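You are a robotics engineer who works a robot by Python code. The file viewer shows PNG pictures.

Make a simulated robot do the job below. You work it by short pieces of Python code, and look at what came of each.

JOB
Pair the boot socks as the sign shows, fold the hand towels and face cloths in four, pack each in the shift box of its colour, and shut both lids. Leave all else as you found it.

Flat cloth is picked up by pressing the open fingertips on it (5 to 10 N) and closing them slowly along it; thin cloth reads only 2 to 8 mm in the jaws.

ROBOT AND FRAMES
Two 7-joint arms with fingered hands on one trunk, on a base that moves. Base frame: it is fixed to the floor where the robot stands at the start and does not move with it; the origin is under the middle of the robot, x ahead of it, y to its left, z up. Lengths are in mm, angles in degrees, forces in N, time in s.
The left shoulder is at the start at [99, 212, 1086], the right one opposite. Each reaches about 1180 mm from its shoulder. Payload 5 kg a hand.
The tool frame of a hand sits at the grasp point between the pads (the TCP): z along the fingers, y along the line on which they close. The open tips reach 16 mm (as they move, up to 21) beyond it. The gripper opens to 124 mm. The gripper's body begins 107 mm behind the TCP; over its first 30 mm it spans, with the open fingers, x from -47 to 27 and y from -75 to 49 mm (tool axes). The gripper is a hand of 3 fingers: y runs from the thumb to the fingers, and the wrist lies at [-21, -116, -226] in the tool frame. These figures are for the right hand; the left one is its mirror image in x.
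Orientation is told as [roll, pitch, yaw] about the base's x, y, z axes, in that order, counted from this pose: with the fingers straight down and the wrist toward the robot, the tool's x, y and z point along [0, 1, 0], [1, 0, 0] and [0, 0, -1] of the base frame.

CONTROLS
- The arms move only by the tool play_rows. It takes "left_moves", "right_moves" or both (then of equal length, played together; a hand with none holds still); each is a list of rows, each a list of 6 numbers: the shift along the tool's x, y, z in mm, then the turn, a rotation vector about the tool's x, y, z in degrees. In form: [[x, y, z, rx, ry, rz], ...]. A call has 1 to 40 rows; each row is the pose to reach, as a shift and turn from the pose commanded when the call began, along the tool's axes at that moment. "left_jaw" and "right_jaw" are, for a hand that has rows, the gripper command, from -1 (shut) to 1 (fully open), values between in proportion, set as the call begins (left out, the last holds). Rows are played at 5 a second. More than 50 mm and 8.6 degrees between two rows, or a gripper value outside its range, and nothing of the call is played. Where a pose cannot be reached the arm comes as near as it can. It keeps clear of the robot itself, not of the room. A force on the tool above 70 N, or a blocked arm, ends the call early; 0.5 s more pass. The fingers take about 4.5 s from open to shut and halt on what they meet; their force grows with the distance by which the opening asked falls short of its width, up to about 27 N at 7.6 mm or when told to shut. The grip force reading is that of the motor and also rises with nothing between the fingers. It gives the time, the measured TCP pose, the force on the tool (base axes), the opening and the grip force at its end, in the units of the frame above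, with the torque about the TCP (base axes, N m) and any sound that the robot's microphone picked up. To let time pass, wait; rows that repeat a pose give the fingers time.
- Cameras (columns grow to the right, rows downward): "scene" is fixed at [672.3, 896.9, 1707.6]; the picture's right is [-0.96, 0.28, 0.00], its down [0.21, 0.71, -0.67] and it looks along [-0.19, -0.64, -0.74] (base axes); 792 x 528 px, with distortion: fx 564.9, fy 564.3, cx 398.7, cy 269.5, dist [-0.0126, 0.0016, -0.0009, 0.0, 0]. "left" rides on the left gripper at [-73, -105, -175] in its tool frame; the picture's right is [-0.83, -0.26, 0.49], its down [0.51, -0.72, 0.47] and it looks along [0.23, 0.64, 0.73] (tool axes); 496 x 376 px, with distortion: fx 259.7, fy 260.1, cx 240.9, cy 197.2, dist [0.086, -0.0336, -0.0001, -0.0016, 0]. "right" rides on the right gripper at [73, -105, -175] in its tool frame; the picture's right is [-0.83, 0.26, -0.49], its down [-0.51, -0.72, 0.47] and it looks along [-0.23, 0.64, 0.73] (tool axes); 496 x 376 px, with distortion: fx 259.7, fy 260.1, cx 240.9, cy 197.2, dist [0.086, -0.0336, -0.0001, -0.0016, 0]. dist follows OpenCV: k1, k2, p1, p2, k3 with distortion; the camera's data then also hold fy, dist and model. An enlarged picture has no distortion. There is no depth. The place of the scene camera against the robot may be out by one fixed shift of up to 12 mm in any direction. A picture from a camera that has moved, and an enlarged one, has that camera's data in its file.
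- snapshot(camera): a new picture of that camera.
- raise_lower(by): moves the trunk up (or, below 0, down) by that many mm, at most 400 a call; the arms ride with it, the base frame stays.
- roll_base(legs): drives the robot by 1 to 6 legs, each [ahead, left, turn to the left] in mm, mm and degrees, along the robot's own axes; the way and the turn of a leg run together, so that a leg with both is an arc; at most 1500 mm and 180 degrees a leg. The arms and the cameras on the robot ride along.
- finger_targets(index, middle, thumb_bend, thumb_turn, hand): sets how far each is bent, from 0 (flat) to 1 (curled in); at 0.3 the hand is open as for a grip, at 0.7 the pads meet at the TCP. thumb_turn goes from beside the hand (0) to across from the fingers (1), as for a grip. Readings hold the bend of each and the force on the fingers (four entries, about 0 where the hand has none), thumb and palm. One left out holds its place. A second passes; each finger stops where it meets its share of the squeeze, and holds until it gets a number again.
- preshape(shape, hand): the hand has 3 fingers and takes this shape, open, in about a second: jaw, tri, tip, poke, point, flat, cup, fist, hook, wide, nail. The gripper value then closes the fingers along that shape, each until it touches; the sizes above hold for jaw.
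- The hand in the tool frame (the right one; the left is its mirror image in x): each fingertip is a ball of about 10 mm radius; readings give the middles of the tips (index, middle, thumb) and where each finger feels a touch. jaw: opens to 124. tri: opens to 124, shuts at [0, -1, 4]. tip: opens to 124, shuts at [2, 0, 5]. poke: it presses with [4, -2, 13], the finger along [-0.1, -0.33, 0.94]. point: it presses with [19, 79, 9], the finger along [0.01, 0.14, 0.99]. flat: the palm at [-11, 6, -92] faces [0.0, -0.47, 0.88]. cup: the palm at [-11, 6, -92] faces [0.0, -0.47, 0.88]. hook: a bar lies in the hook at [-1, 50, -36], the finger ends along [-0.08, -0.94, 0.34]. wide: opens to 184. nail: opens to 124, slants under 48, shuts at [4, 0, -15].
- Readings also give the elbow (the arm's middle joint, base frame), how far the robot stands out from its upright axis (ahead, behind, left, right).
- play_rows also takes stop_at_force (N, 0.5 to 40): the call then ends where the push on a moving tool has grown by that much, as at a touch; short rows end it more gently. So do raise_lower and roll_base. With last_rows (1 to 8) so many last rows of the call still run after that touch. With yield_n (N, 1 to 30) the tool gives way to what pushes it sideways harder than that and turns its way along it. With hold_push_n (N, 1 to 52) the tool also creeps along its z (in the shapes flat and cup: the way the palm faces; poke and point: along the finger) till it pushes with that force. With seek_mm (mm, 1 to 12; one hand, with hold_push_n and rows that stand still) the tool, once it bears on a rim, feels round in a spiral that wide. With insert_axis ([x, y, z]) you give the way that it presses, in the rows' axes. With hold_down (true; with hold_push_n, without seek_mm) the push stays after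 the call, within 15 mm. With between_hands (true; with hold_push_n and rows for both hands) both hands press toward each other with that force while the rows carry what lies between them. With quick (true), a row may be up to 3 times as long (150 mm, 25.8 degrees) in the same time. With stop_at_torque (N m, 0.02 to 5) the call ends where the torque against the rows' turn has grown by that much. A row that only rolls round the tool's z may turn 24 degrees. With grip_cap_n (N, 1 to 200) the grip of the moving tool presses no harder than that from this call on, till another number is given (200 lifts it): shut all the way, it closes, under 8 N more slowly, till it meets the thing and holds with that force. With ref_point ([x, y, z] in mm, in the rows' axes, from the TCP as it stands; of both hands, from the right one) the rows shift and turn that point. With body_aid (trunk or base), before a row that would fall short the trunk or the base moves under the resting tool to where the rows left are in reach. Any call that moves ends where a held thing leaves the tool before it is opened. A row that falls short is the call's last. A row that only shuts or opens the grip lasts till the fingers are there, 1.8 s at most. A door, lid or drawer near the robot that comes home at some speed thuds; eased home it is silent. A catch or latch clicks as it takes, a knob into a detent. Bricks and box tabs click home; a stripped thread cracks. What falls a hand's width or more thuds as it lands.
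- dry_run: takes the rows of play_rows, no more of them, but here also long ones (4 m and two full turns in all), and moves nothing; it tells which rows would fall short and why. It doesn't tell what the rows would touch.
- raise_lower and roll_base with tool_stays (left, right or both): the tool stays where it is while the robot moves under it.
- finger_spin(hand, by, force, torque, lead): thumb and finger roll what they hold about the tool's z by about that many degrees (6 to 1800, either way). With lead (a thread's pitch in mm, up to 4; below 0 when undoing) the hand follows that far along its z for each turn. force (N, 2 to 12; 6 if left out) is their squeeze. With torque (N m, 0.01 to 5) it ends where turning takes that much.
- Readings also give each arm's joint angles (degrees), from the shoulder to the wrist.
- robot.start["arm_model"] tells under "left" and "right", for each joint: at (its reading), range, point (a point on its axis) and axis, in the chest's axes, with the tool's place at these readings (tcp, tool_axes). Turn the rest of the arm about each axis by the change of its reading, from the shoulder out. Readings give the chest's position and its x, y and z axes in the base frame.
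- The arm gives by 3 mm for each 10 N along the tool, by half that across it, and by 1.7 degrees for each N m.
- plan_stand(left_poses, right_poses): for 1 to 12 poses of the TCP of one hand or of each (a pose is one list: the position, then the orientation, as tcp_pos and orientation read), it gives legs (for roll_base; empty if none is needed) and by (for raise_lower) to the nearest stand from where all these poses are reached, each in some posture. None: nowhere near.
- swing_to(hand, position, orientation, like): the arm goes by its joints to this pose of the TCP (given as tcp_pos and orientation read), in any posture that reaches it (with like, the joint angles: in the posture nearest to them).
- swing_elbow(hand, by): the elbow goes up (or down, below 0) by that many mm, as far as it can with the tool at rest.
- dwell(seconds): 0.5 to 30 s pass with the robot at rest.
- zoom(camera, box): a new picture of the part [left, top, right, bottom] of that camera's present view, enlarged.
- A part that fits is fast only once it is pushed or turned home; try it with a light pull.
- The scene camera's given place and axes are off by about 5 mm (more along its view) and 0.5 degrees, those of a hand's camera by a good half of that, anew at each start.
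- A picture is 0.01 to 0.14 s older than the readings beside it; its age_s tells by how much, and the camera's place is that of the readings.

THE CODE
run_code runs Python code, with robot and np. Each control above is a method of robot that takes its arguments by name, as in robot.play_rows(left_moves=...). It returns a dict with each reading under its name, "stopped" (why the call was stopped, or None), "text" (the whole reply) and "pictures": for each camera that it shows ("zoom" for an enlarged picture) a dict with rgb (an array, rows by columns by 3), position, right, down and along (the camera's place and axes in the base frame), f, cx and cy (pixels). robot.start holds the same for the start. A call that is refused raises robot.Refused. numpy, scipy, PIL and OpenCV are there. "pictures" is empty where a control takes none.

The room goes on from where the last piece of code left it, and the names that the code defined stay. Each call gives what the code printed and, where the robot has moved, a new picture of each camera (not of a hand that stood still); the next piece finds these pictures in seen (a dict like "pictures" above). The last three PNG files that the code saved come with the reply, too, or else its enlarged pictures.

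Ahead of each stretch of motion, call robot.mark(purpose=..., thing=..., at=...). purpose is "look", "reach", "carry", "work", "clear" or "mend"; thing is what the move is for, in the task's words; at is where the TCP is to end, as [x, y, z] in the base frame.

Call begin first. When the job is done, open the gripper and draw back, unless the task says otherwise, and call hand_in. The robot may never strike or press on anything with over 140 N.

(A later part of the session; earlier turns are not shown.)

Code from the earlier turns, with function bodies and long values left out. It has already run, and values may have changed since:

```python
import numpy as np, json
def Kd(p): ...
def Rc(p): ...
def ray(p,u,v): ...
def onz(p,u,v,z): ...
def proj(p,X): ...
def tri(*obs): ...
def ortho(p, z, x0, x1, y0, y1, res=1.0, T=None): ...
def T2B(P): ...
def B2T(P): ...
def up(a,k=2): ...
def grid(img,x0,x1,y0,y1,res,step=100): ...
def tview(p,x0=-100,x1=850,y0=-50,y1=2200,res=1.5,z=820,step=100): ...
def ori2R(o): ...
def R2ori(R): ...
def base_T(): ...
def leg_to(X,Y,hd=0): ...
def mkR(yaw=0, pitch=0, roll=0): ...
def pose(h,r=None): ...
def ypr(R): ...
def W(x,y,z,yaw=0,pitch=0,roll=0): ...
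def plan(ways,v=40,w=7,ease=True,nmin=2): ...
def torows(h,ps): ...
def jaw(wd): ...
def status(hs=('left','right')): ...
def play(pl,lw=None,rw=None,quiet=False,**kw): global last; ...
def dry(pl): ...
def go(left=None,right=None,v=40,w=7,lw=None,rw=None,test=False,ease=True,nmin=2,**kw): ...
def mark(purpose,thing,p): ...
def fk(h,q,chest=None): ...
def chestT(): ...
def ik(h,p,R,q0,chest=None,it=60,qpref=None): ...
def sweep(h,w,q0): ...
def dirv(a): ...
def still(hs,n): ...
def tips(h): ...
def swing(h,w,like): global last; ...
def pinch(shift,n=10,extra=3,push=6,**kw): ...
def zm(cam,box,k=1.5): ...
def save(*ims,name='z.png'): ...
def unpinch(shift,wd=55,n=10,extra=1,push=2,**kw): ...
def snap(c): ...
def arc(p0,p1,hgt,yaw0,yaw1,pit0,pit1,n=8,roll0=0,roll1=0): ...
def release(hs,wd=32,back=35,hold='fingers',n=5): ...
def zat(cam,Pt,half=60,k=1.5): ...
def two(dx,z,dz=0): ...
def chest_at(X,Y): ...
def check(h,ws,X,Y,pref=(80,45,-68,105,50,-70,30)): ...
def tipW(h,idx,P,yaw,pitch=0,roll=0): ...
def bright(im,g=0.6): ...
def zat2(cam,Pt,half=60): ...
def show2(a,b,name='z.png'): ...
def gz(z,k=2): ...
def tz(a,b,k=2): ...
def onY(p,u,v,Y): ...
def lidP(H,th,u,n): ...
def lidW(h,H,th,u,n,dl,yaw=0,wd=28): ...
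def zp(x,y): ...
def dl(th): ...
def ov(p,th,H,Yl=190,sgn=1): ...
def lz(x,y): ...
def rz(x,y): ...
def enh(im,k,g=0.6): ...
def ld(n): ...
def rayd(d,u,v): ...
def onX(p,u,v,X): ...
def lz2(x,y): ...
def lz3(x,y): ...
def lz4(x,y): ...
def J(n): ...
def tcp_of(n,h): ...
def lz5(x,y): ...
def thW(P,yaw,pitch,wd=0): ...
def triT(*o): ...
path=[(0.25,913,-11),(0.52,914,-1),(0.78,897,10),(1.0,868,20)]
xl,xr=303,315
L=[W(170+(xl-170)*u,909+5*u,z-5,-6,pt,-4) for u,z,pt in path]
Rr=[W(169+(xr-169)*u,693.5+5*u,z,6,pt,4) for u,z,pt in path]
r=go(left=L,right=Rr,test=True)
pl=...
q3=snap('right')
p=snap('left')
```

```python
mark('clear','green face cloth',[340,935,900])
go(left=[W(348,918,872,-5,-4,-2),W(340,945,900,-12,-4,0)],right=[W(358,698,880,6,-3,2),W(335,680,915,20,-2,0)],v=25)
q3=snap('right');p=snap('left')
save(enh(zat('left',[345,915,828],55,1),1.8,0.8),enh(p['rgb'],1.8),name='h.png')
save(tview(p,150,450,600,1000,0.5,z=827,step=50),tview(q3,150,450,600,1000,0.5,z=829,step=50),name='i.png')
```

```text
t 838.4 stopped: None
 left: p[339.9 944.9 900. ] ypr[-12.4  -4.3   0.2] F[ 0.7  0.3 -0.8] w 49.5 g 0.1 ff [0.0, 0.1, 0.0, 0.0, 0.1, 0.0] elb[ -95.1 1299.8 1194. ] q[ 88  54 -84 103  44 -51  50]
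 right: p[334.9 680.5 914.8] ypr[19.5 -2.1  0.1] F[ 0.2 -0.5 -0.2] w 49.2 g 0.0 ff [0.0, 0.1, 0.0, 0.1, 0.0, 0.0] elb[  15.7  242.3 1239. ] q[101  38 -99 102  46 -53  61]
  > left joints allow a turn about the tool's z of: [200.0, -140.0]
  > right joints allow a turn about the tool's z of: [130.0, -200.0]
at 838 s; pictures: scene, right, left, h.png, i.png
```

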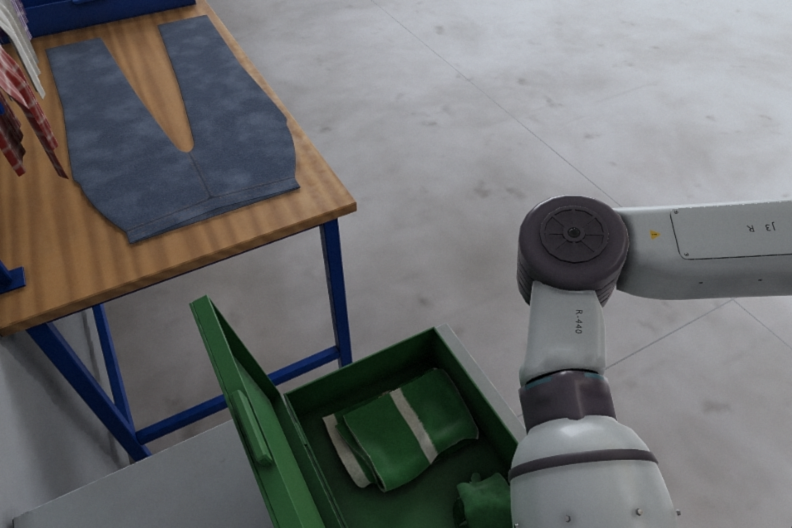

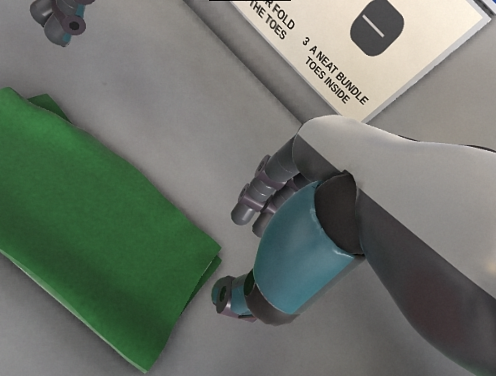

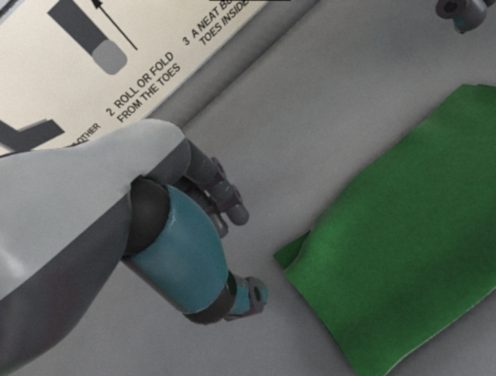

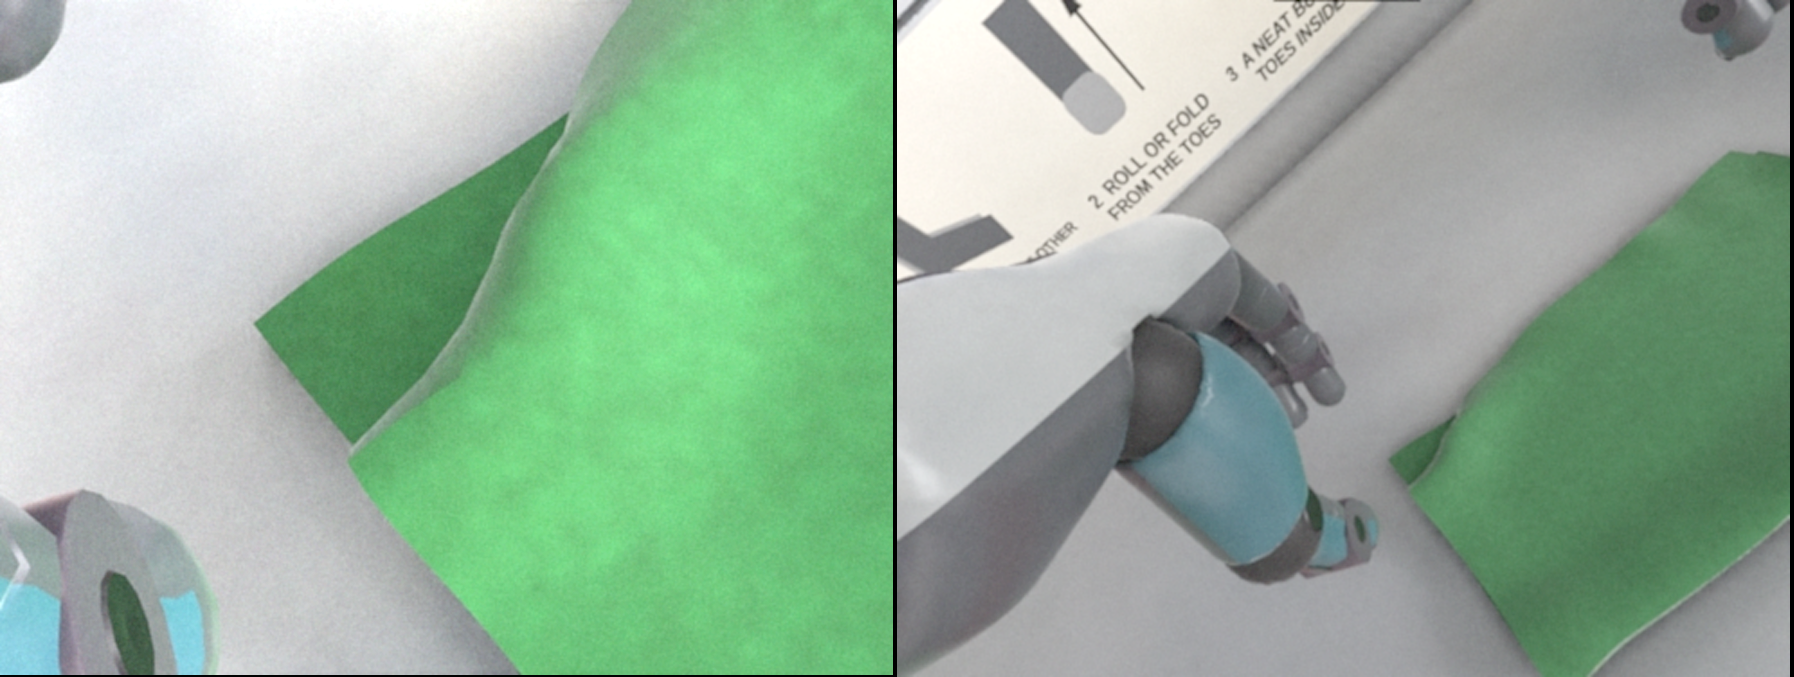

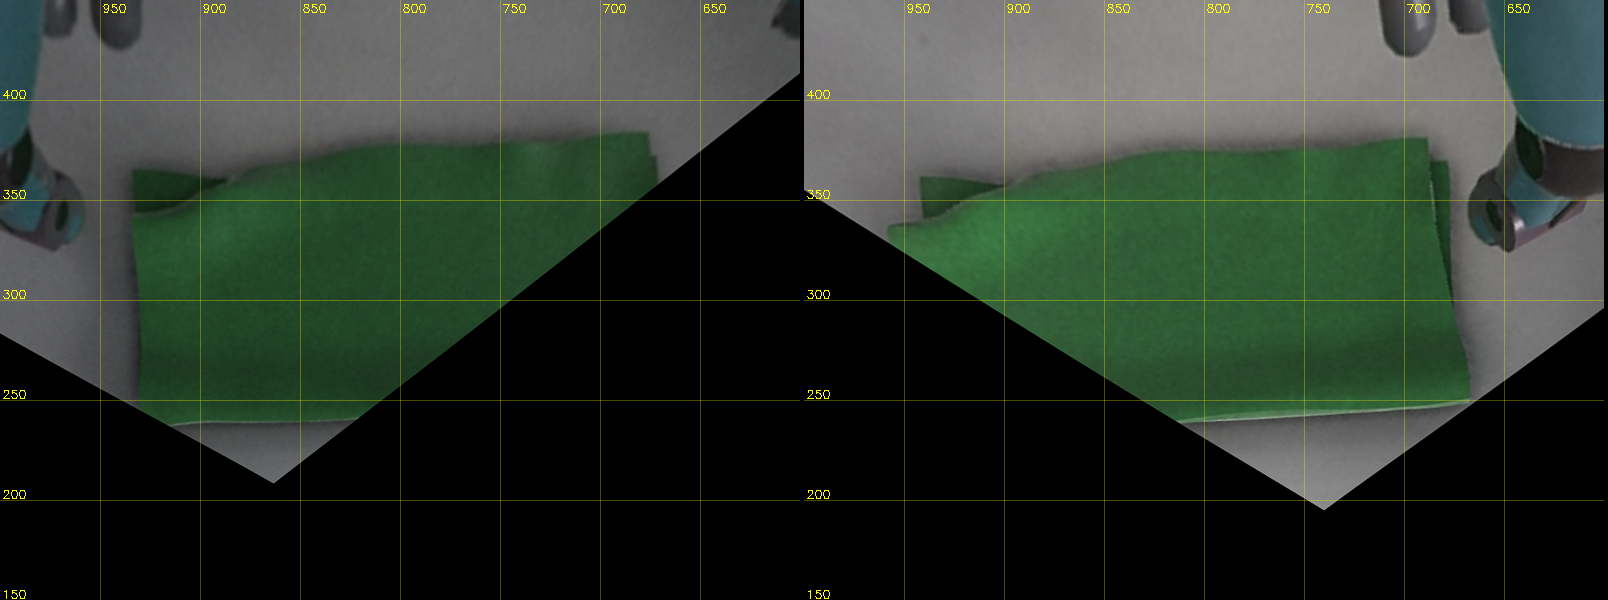

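```python
L=[W(310,920,895,-50,-3),W(287,896,868,-88,-1.5)]
Rr=[W(290,600,955,30,-2),W(240,530,985,40,-2)]
r=go(left=L,right=Rr,test=True); print(r['text'][:40])
if 'every row' in r['text']:
    mark('reach','green face cloth',[287,896,839])
    go(left=L,right=Rr,v=35,w=8,lw=45)
    q3=snap('right');p=snap('left'); print(tips('left'))
    save(enh(p['rgb'],1.8),enh(q3['rgb'],1.8),name='h.png')
    save(tview(p,150,450,600,1000,0.5,z=827,step=50),tview(q3,150,450,600,1000,0.5,z=829,step=50),name='i.png')
```

```text
dry 13 rows: every row is in reach
left fingertips at the last pose, as now bent (base frame): [[490.0, 1194.0, 864.0], [514.0, 1201.0, 864.0], [481.0, 1263.0, 864.0]]
right fingertips at the last pose, as now bent (base frame): [[537.0, 893.0, 981.0], [556.0, 878.0, 981.0], [501.0, 833.0, 981.0]]
every row is in reach
left fingertips at
t 841.1 stopped: None
 left: p[287.2 895.9 868.1] ypr[-87.8  -1.4  -0.1] F[ 0.5  0.1 -0.9] w 45.9 g 0.1 ff [0.1, 0.0, 0.0, 0.1, 0.0, 0.1] elb[ -53.3 1261.4 1186. ] q[ 90  48 -85  86 111 -56 -62]
 right: p[240.9 529.2 984.7] ypr[40.3 -2.2  0.1] F[ 0.1 -0.2 -0.1] w 49.2 g 0.0 ff [0.0, 0.0, 0.0, 0.0, 0.1, 0.0] elb[-120.7  102.5 1298.9] q[ 110   62 -103  116   71  -41   21]
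  > left joints allow a turn about the tool's z of: [130.0, -200.0]
  > right joints allow a turn about the tool's z of: [140.0, -190.0]
[[278.7 863.8 864.6]
 [303.8 863.8 863.7]
 [286.3 928.9 864.8]]
at 841 s; pictures: scene, right, left, h.png, i.png
```

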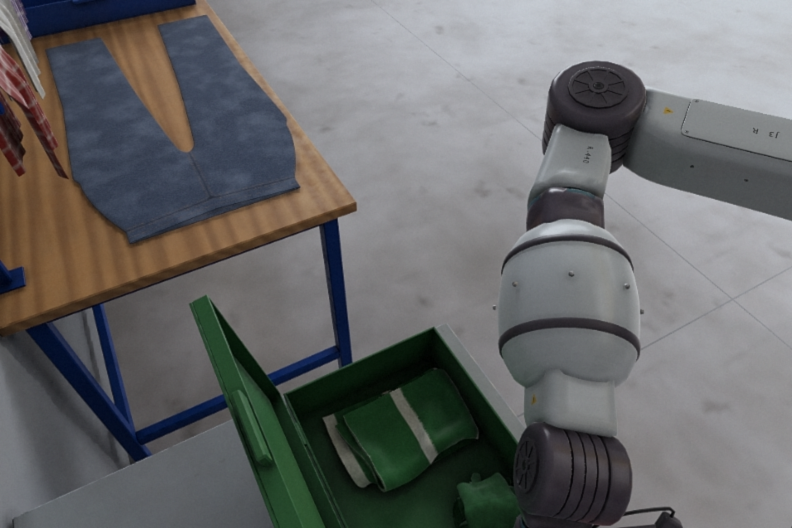

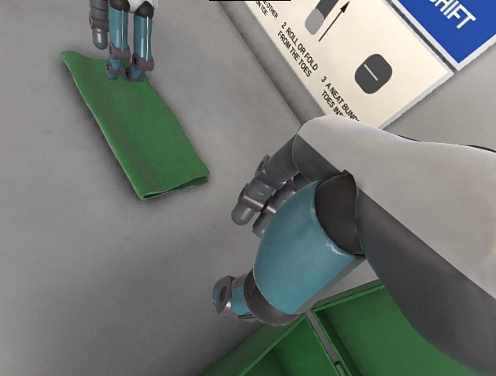

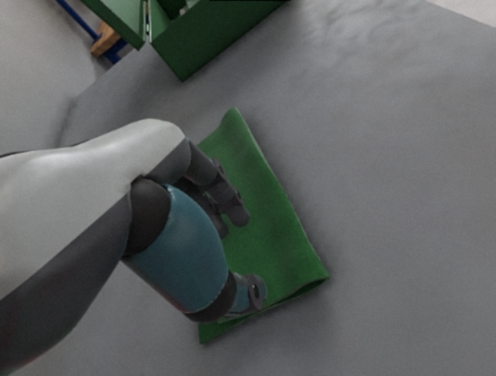

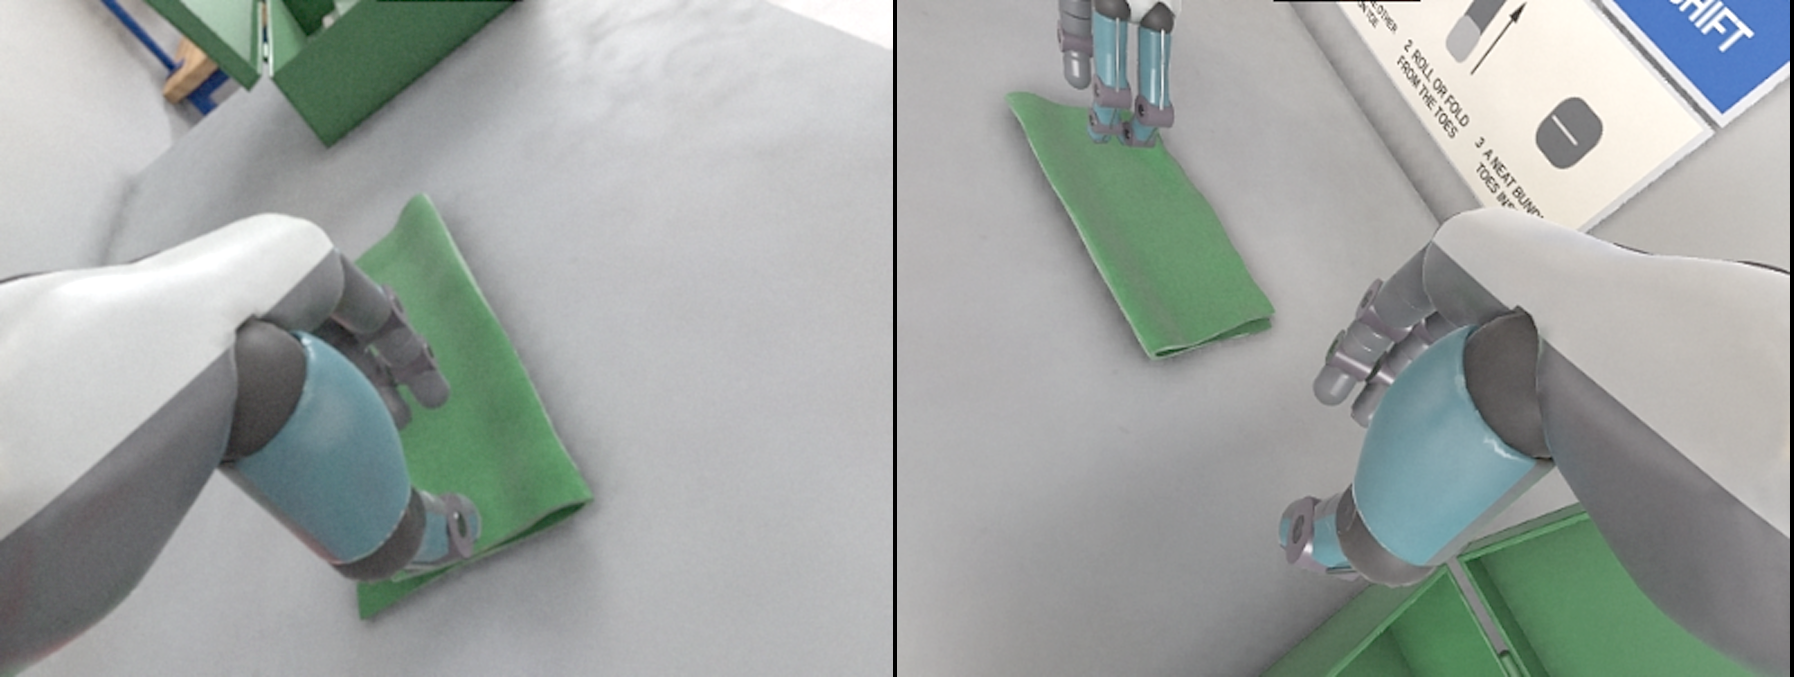

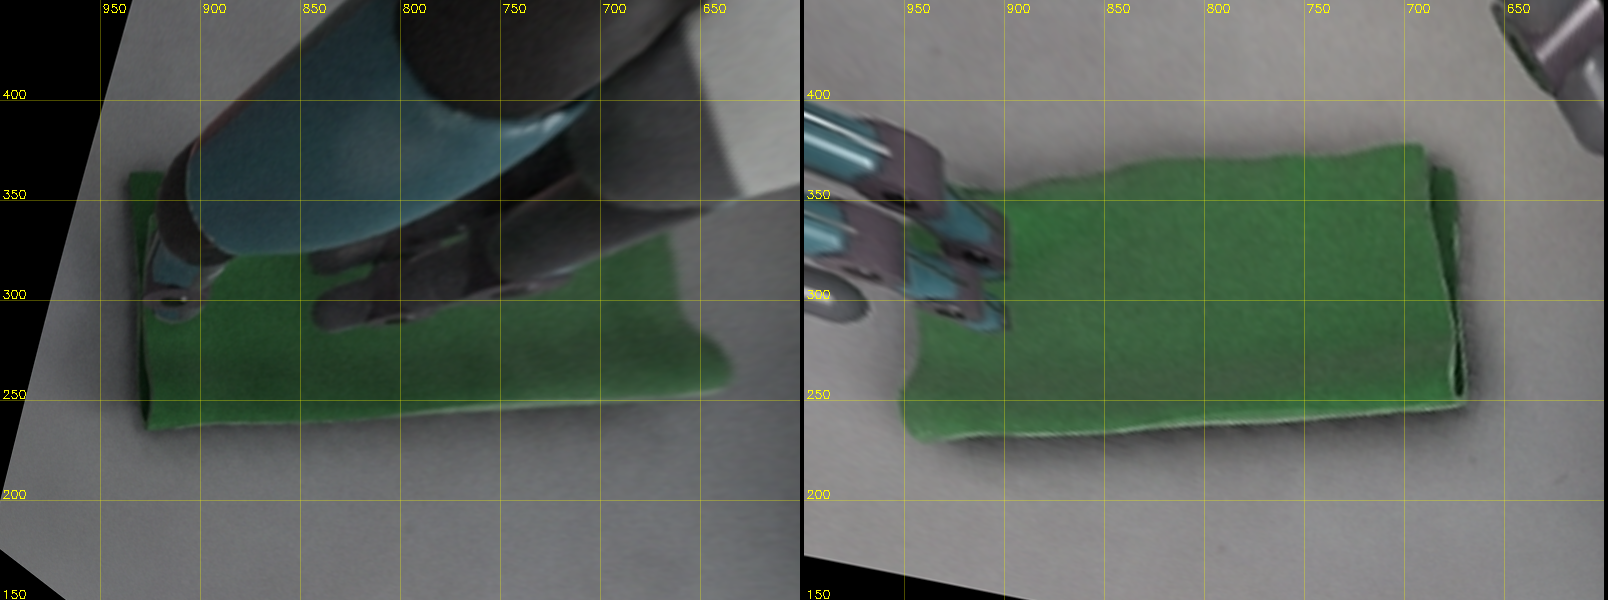

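```python
go(left=[W(286,892,846,-88,-1.5)],v=22,quiet=True)
play(still(['left'],5),hold_push_n=7,quiet=True)
pinch({'left':-14},n=8,extra=3,push=7)
p0,_=pose('left')
p1=np.array([297,722,863.])
A=arc(p0,p1,62,-88,-88,0,30)
for a in A: print(a[0].round(),ypr(a[1]))
mark('work','green face cloth',p1)
go(left=A[:4],v=16,w=4)
q3=snap('right');p=snap('left')
save(enh(p['rgb'],1.8),enh(zat('right',[300,820,875],70,1),1.8,0.8),name='h.png')
```

```text
t 846.6 stopped: None
 left: p[284.7 904.4 839.8] ypr[-88.   -1.5   0.2] F[-2.2 -1.2  6.5] w 1.3 g 27.0 ff [0.0, 0.0, 0.0, 0.1, 0.0, 0.1] elb[ -58.8 1260.2 1170. ] q[ 87  47 -84  84 111 -56 -66]
  > left_mean force: [0.63, -1.69, 6.09]
  > right_mean force: [0.08, -0.26, -0.33]
  > left joints allow a turn about the tool's z of: [130.0, -210.0]
[285. 893. 865.] [-88.    3.8   0. ]
[287. 872. 888.] [-88.    7.5   0. ]
[289. 844. 905.] [-88.   11.2   0. ]
[291. 813. 913.] [-88.  15.   0.]
[293. 782. 913.] [-88.   18.8   0. ]
[295. 754. 903.] [-88.   22.5   0. ]
[296. 734. 885.] [-88.   26.2  -0. ]
[297. 722. 863.] [-88.  30.  -0.]
t 849.1 stopped: None
 left: p[291.5 814.4 908.6] ypr[-87.9  14.8   0. ] F[ 0.7  0.3 -1. ] w 0.0 g 27.1 ff [0.2, 0.1, 0.0, 0.1, 0.1, 0.0] elb[  16.4 1191.5 1228. ] q[ 99  37 -92  88  96 -64 -40]
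  > left joints allow a turn about the tool's z of: [140.0, -190.0]
at 849 s; pictures: scene, left, h.png
```

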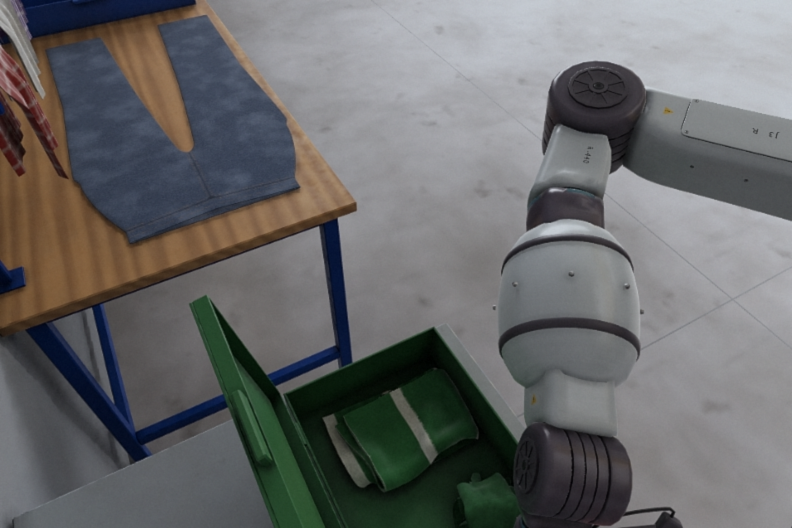

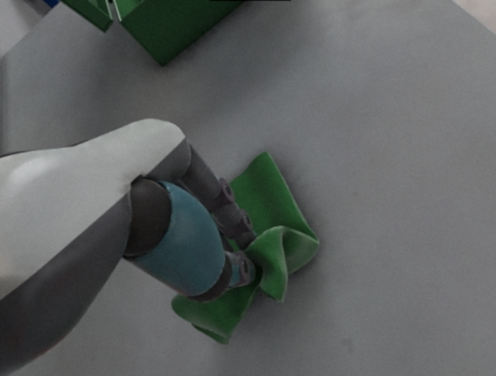

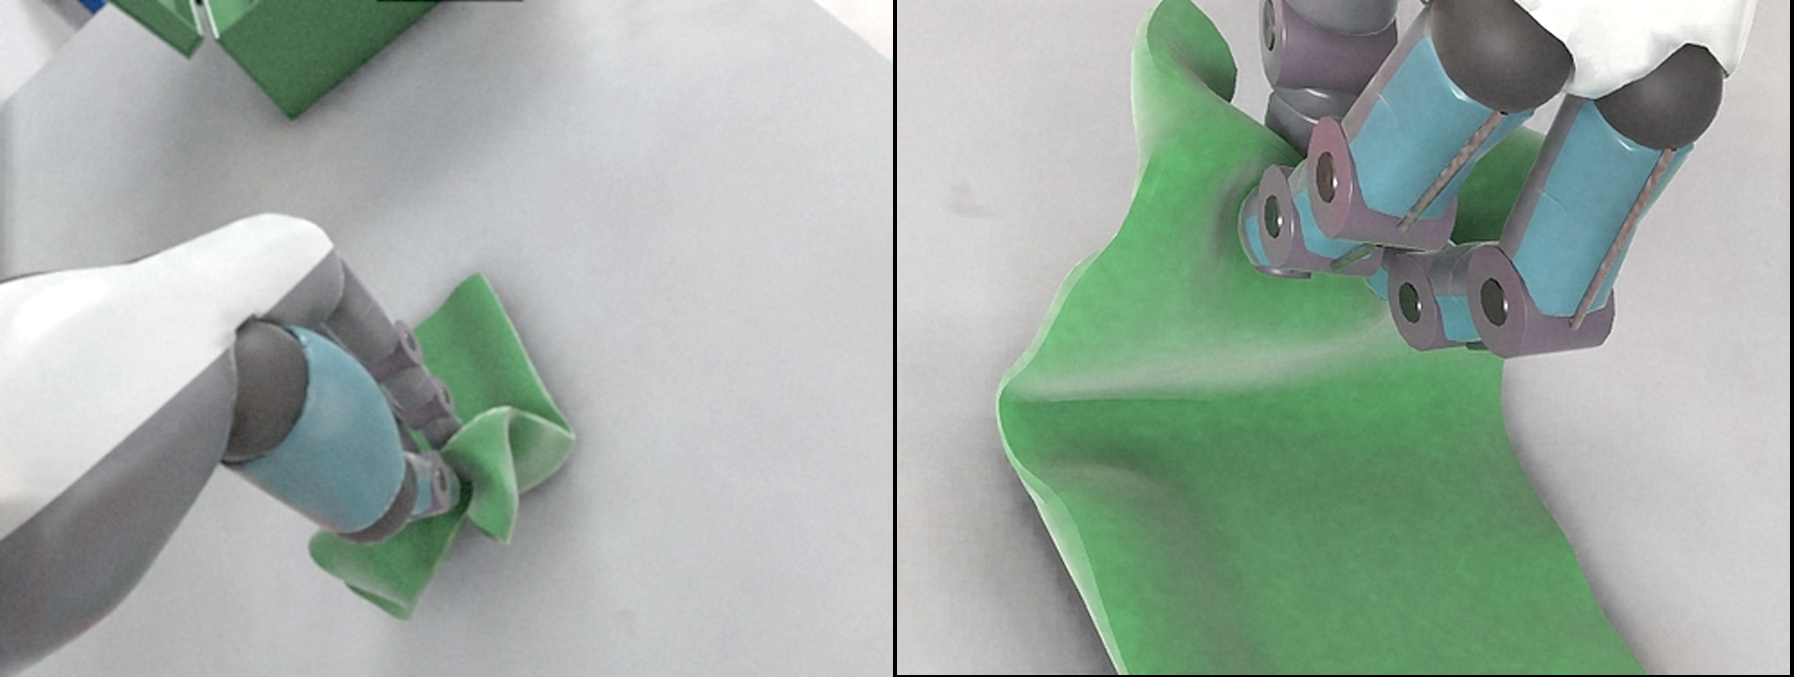

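```python
save(enh(zm('left',[150,255,290,361],1),1.8,0.9),enh(zm('left',[200,190,340,320],1),1.8,0.9),name='j.png')
```

```text
at 849 s; pictures: j.png
```

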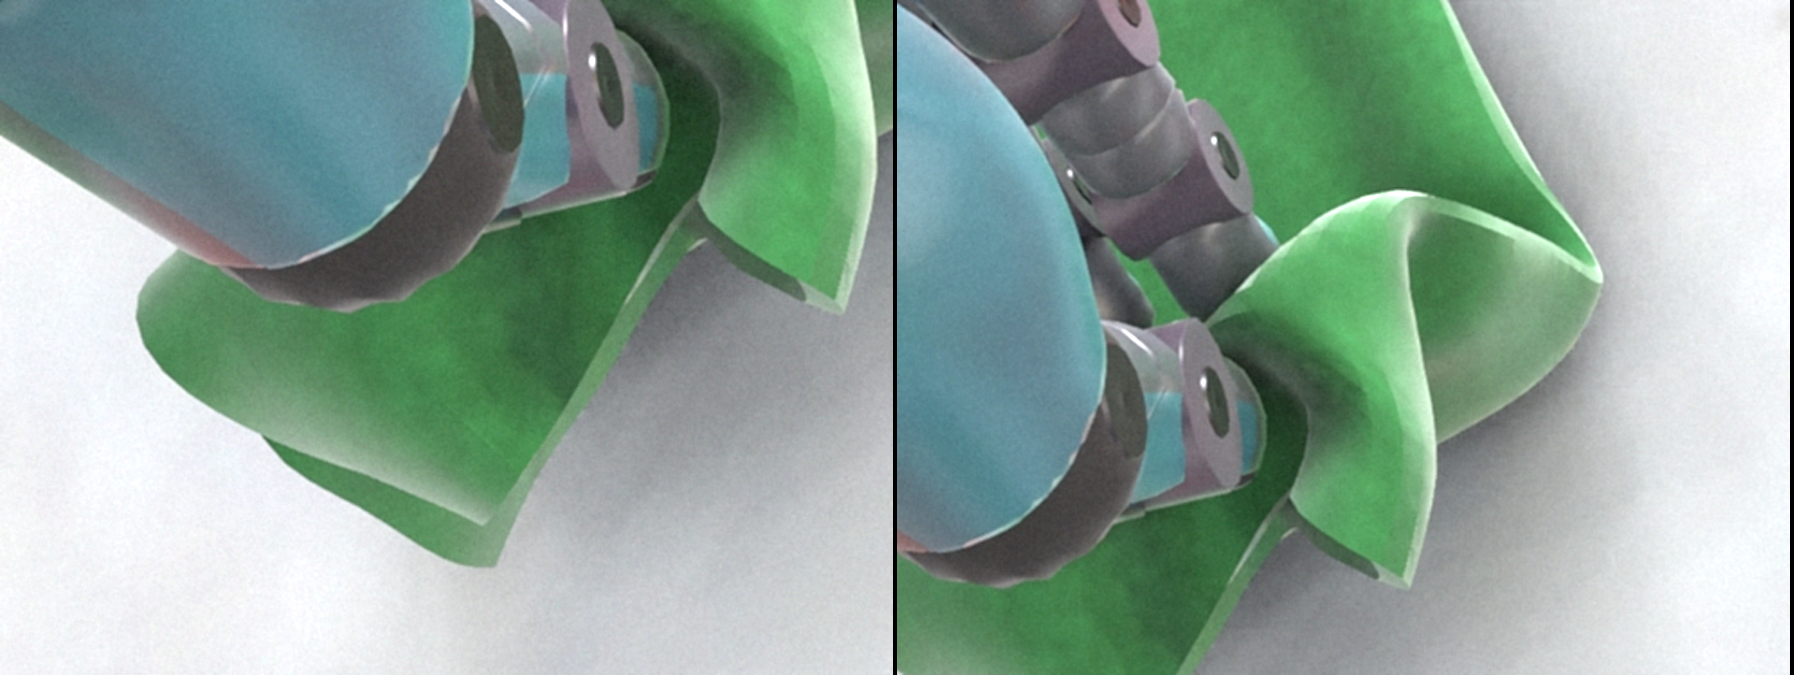

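```python
go(left=[W(293,782,908,-88,16),W(295,754,897,-88,16),W(296,736,880,-88,14),W(297,726,860,-88,10)],v=14,w=4)
q3=snap('right');p=snap('left')
save(enh(p['rgb'],1.8),enh(zat('right',[300,740,845],80,1),1.8,0.8),name='h.png')
save(tview(p,150,450,600,900,0.5,z=832,step=50),tview(q3,150,450,600,900,0.5,z=829,step=50),name='i.png')
```

```text
t 852.3 stopped: None
 left: p[296.8 726.2 859.8] ypr[-88.2  10.1  -0. ] F[ 1.3 -0.3  0.7] w 0.0 g 26.6 ff [0.0, 0.0, 0.1, 0.0, 0.0, 0.1] elb[  37.7 1135.6 1186.9] q[ 94  29 -91  83  94 -58 -40]
  > left joints allow a turn about the tool's z of: [140.0, -140.0]
at 852 s; pictures: scene, left, h.png, i.png
```

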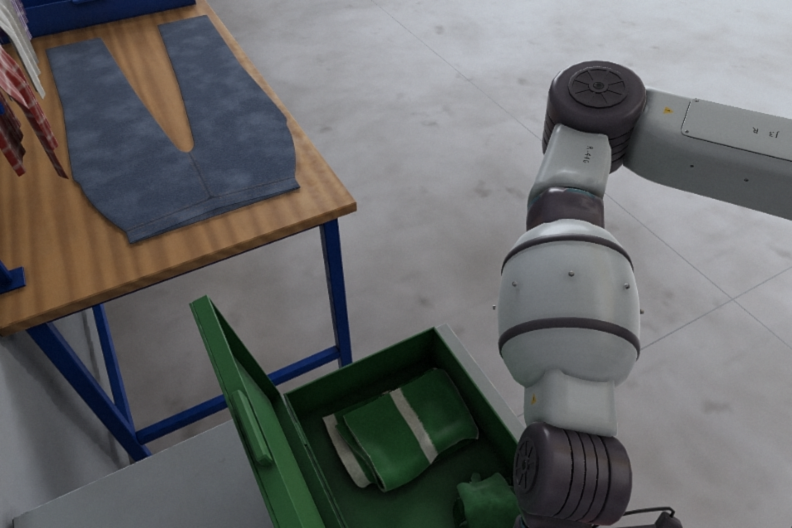

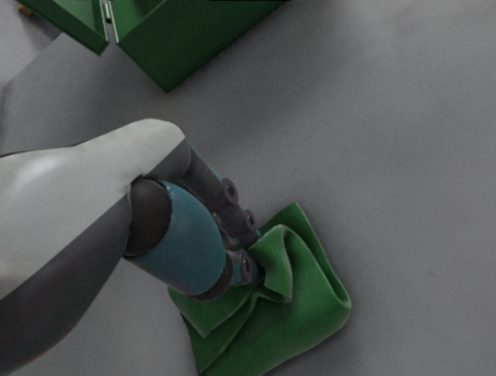

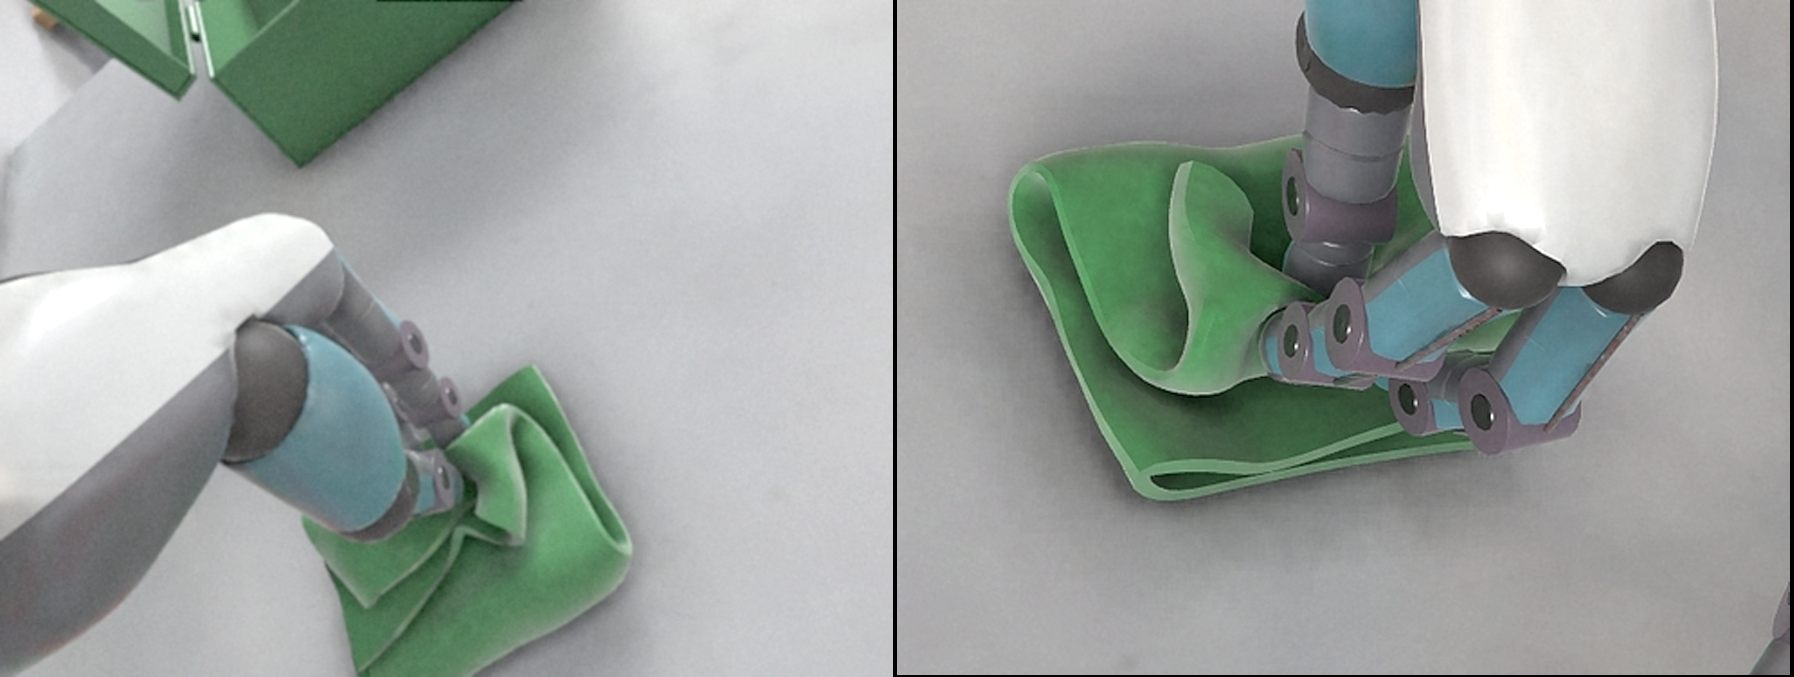

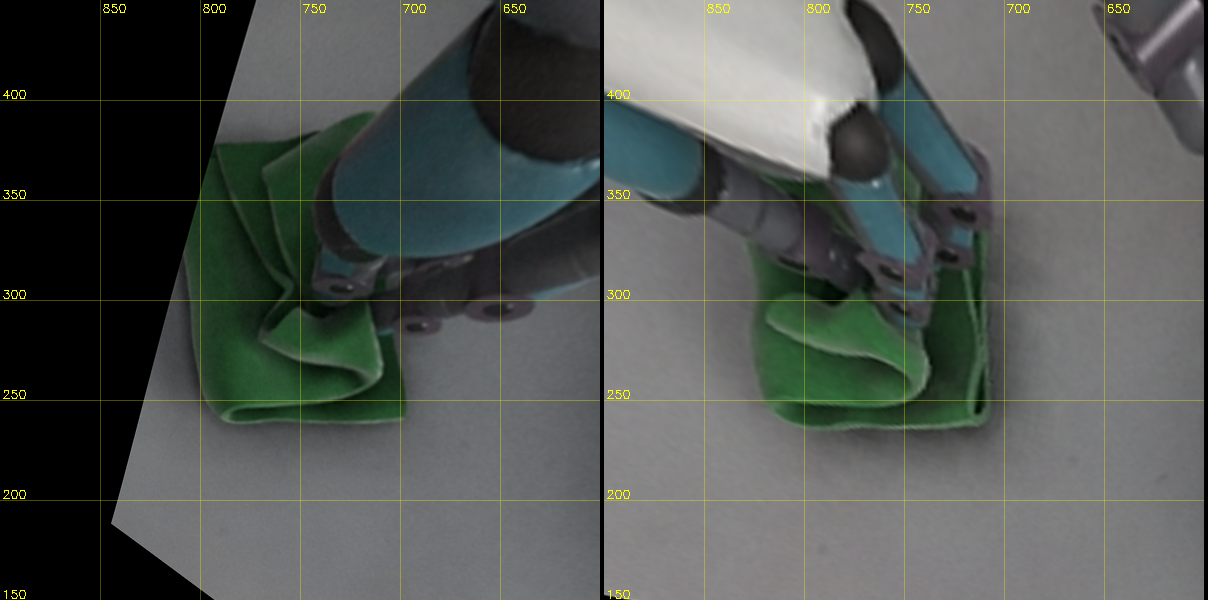

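```python
go(left=[W(295,740,868,-88,9),W(293,757,866,-88,8)],v=10,w=4,quiet=True)
q3=snap('right');p=snap('left')
im1=tview(p,150,450,650,900,0.5,z=832,step=50); im2=tview(q3,150,450,650,900,0.5,z=832,step=50)
save(im1,im2,enh(p['rgb'],1.6),name='i.png'); status(['left'])
```

```text
t 853.8 stopped: None
 left: p[293.1 756.8 866.6] ypr[-88.    7.9   0. ] F[ 0.7 -0.8  0.3] w 0.0 g 27.3 ff [0.1, 0.0, 0.0, 0.0, 0.1, 0.0] elb[  21.8 1165.8 1189. ] q[ 94  33 -90  85  96 -57 -42]
  > left joints allow a turn about the tool's z of: [140.0, -170.0]
at 854 s; pictures: scene, left, i.png
```

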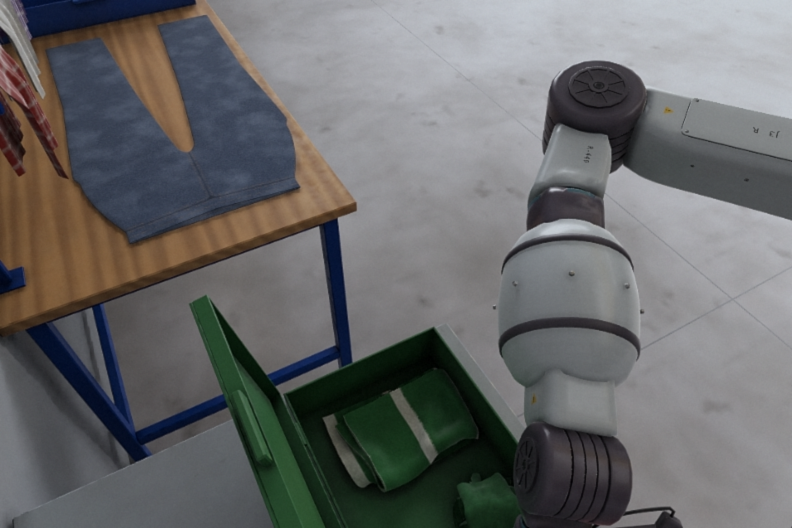

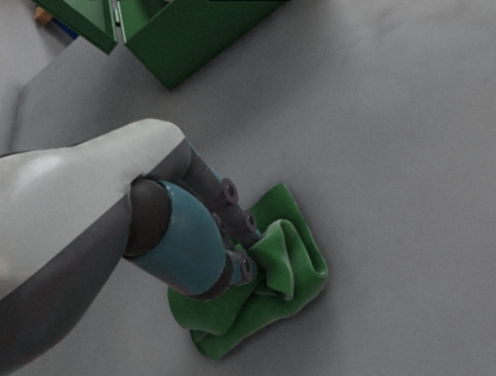

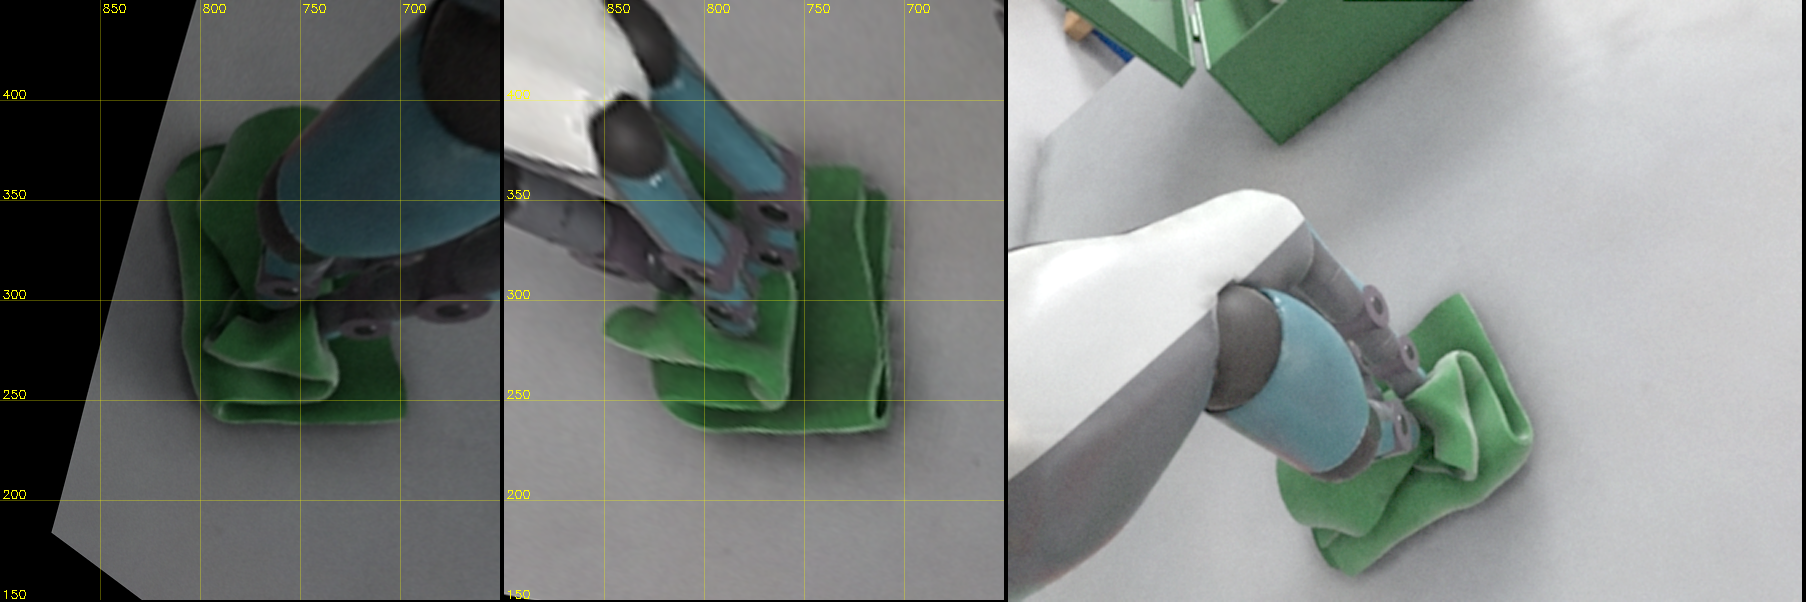

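```python
save(enh(zm('left',[150,255,290,361],1),1.8,0.9),enh(zat('right',[310,770,850],60,1),1.8,0.8),name='j.png')
```

```text
at 854 s; pictures: j.png
```

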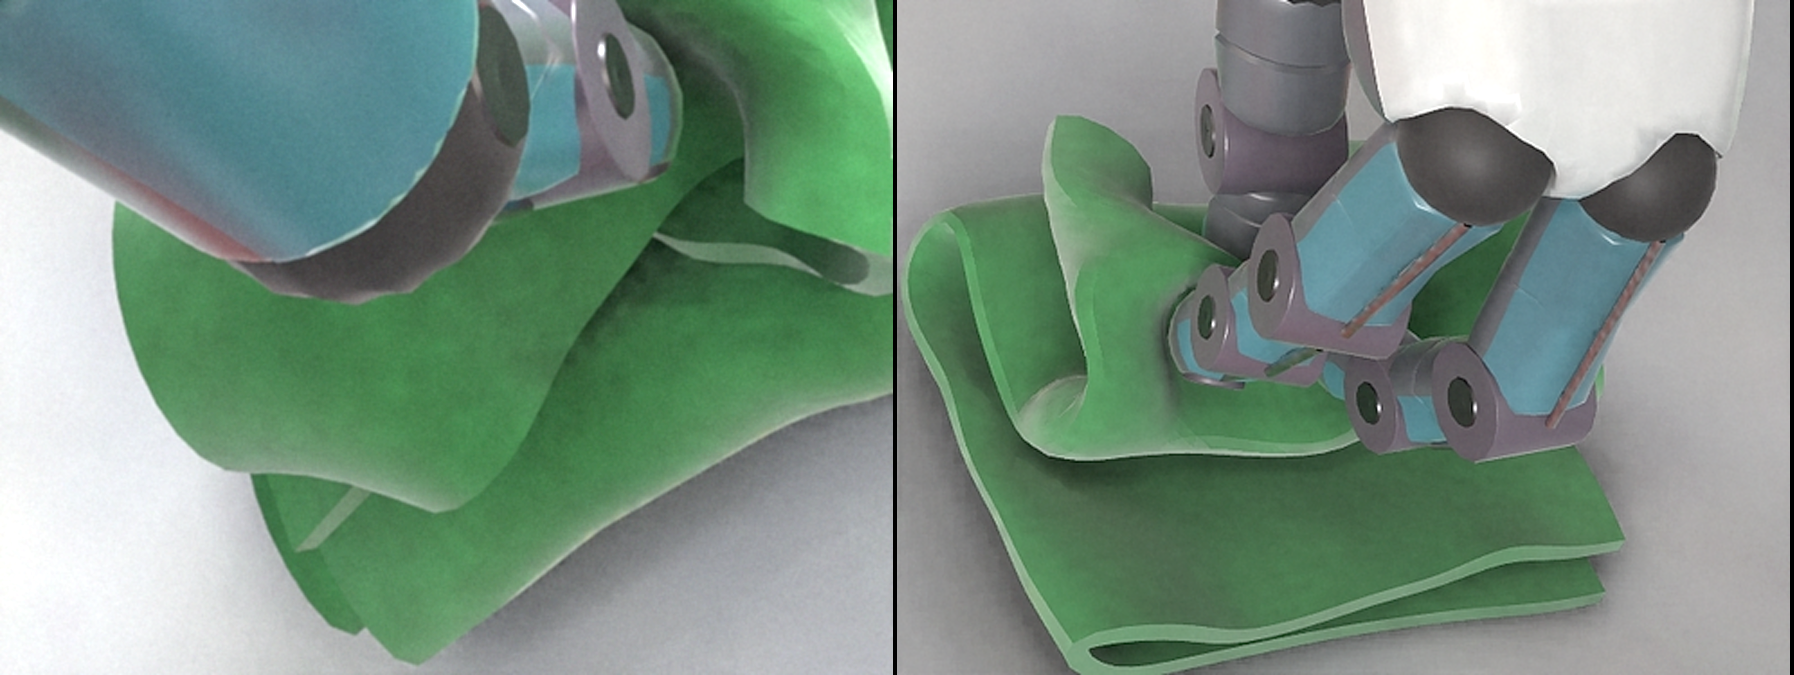

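```python
mark('mend','green face cloth',[290,835,915])
go(left=[W(292,775,890,-88,8),W(291,803,912,-88,5),W(290,835,915,-88,0)],v=14,w=4)
q3=snap('right');p=snap('left')
save(enh(zm('left',[150,240,310,361],1),1.8,0.9),enh(zat('right',[300,790,860],80,1),1.8,0.8),name='j.png')
```

```text
t 856.0 stopped: None
 left: p[289.1 835.2 914.4] ypr[-87.9   0.2  -0.1] F[ 0.6 -0.2 -0.6] w 0.0 g 26.9 ff [0.0, 0.0, 0.0, 0.0, 0.0, 0.1] elb[ -26.8 1237.8 1195.9] q[ 92  44 -84  89 106 -58 -52]
  > left joints allow a turn about the tool's z of: [140.0, -200.0]
at 856 s; pictures: scene, left, j.png
```

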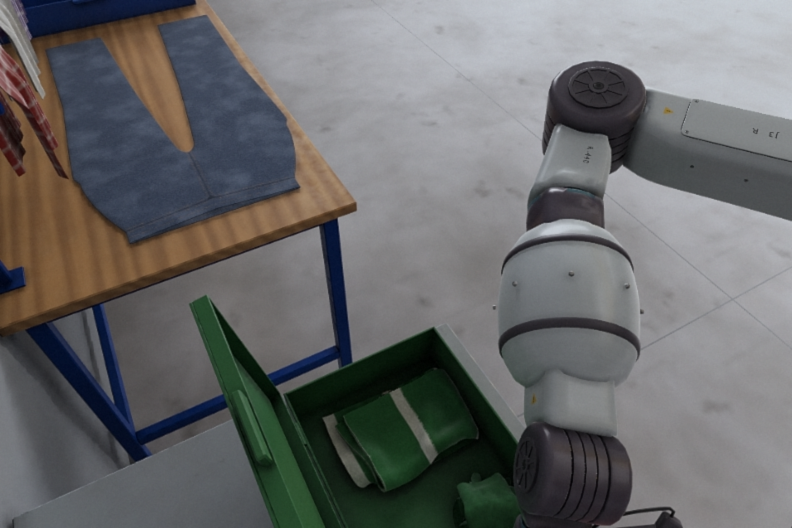

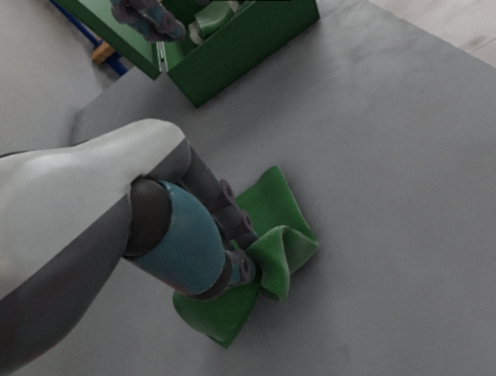

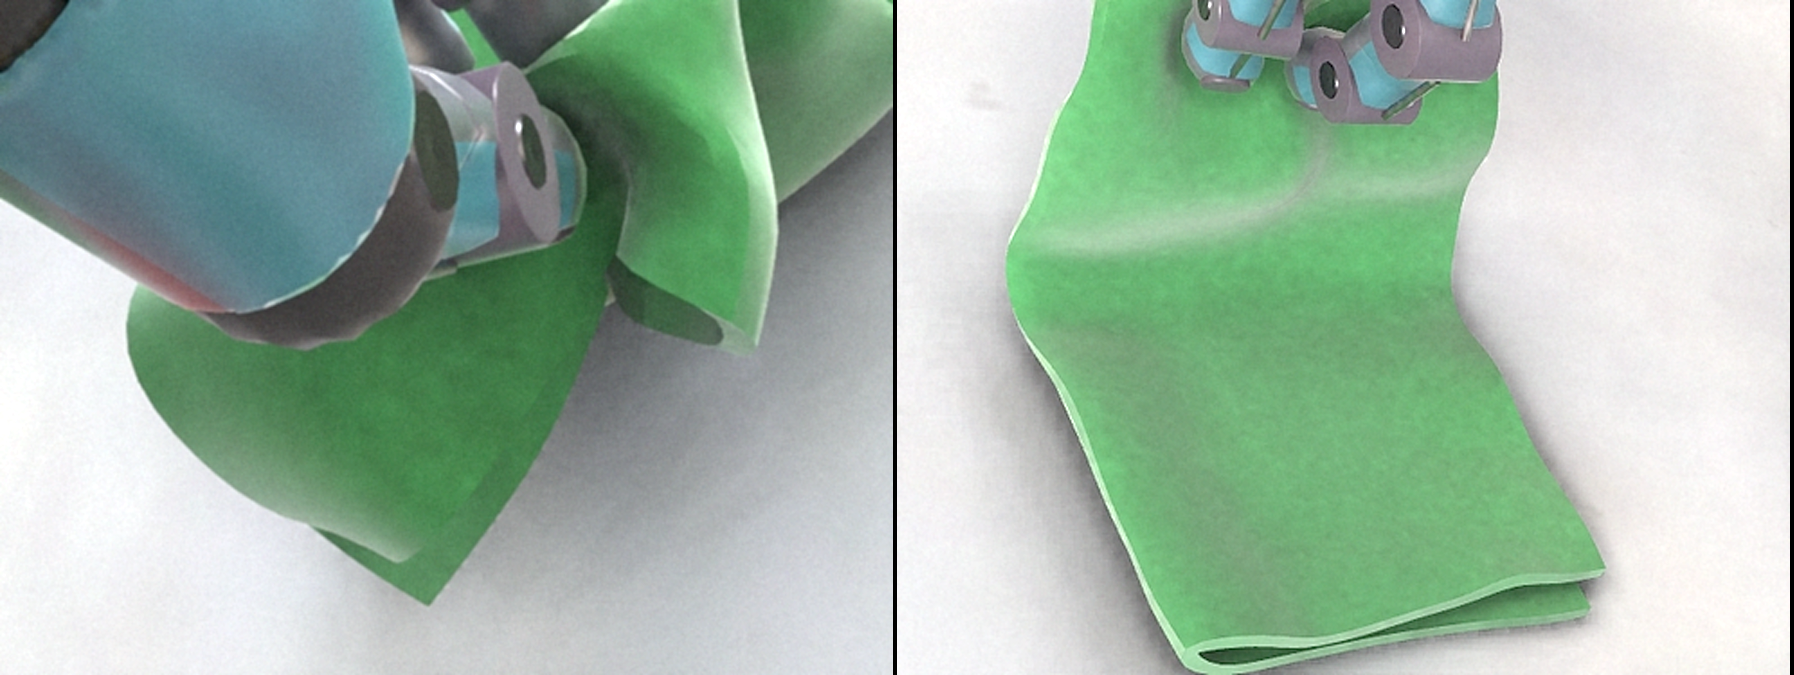

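```python
mark('mend','green face cloth',[286,935,895])
go(left=[W(288,872,905,-88,-2),W(287,905,888,-88,-4)],v=14,w=4,quiet=True)
pl={'left':[W(287,905+22*u,888+6*u,-88,-4) for u in np.linspace(0.125,1,8)]}
play(pl,lw=45,quiet=True)
go(left=[W(300,985,930,-70,-4)],v=25)
q3=snap('right');p=snap('left')
save(enh(zat('left',[320,930,828],70,1),1.8,0.9),enh(q3['rgb'],1.8),name='j.png')
save(tview(p,150,450,650,1050,0.5,z=827,step=50),tview(q3,150,450,650,1050,0.5,z=829,step=50),name='i.png')
```

```text
t 862.0 stopped: None
 left: p[300.  984.8 931.1] ypr[-69.9  -3.8  -0.1] F[ 0.5 -0.1 -0.8] w 44.6 g 0.0 ff [0.0, 0.0, 0.0, 0.0, 0.0, 0.1] elb[-112.4 1318.2 1215.1] q[ 90  58 -81  90 110 -52 -50]
  > left joints allow a turn about the tool's z of: [140.0, -190.0]
at 862 s; pictures: scene, left, j.png, i.png
```

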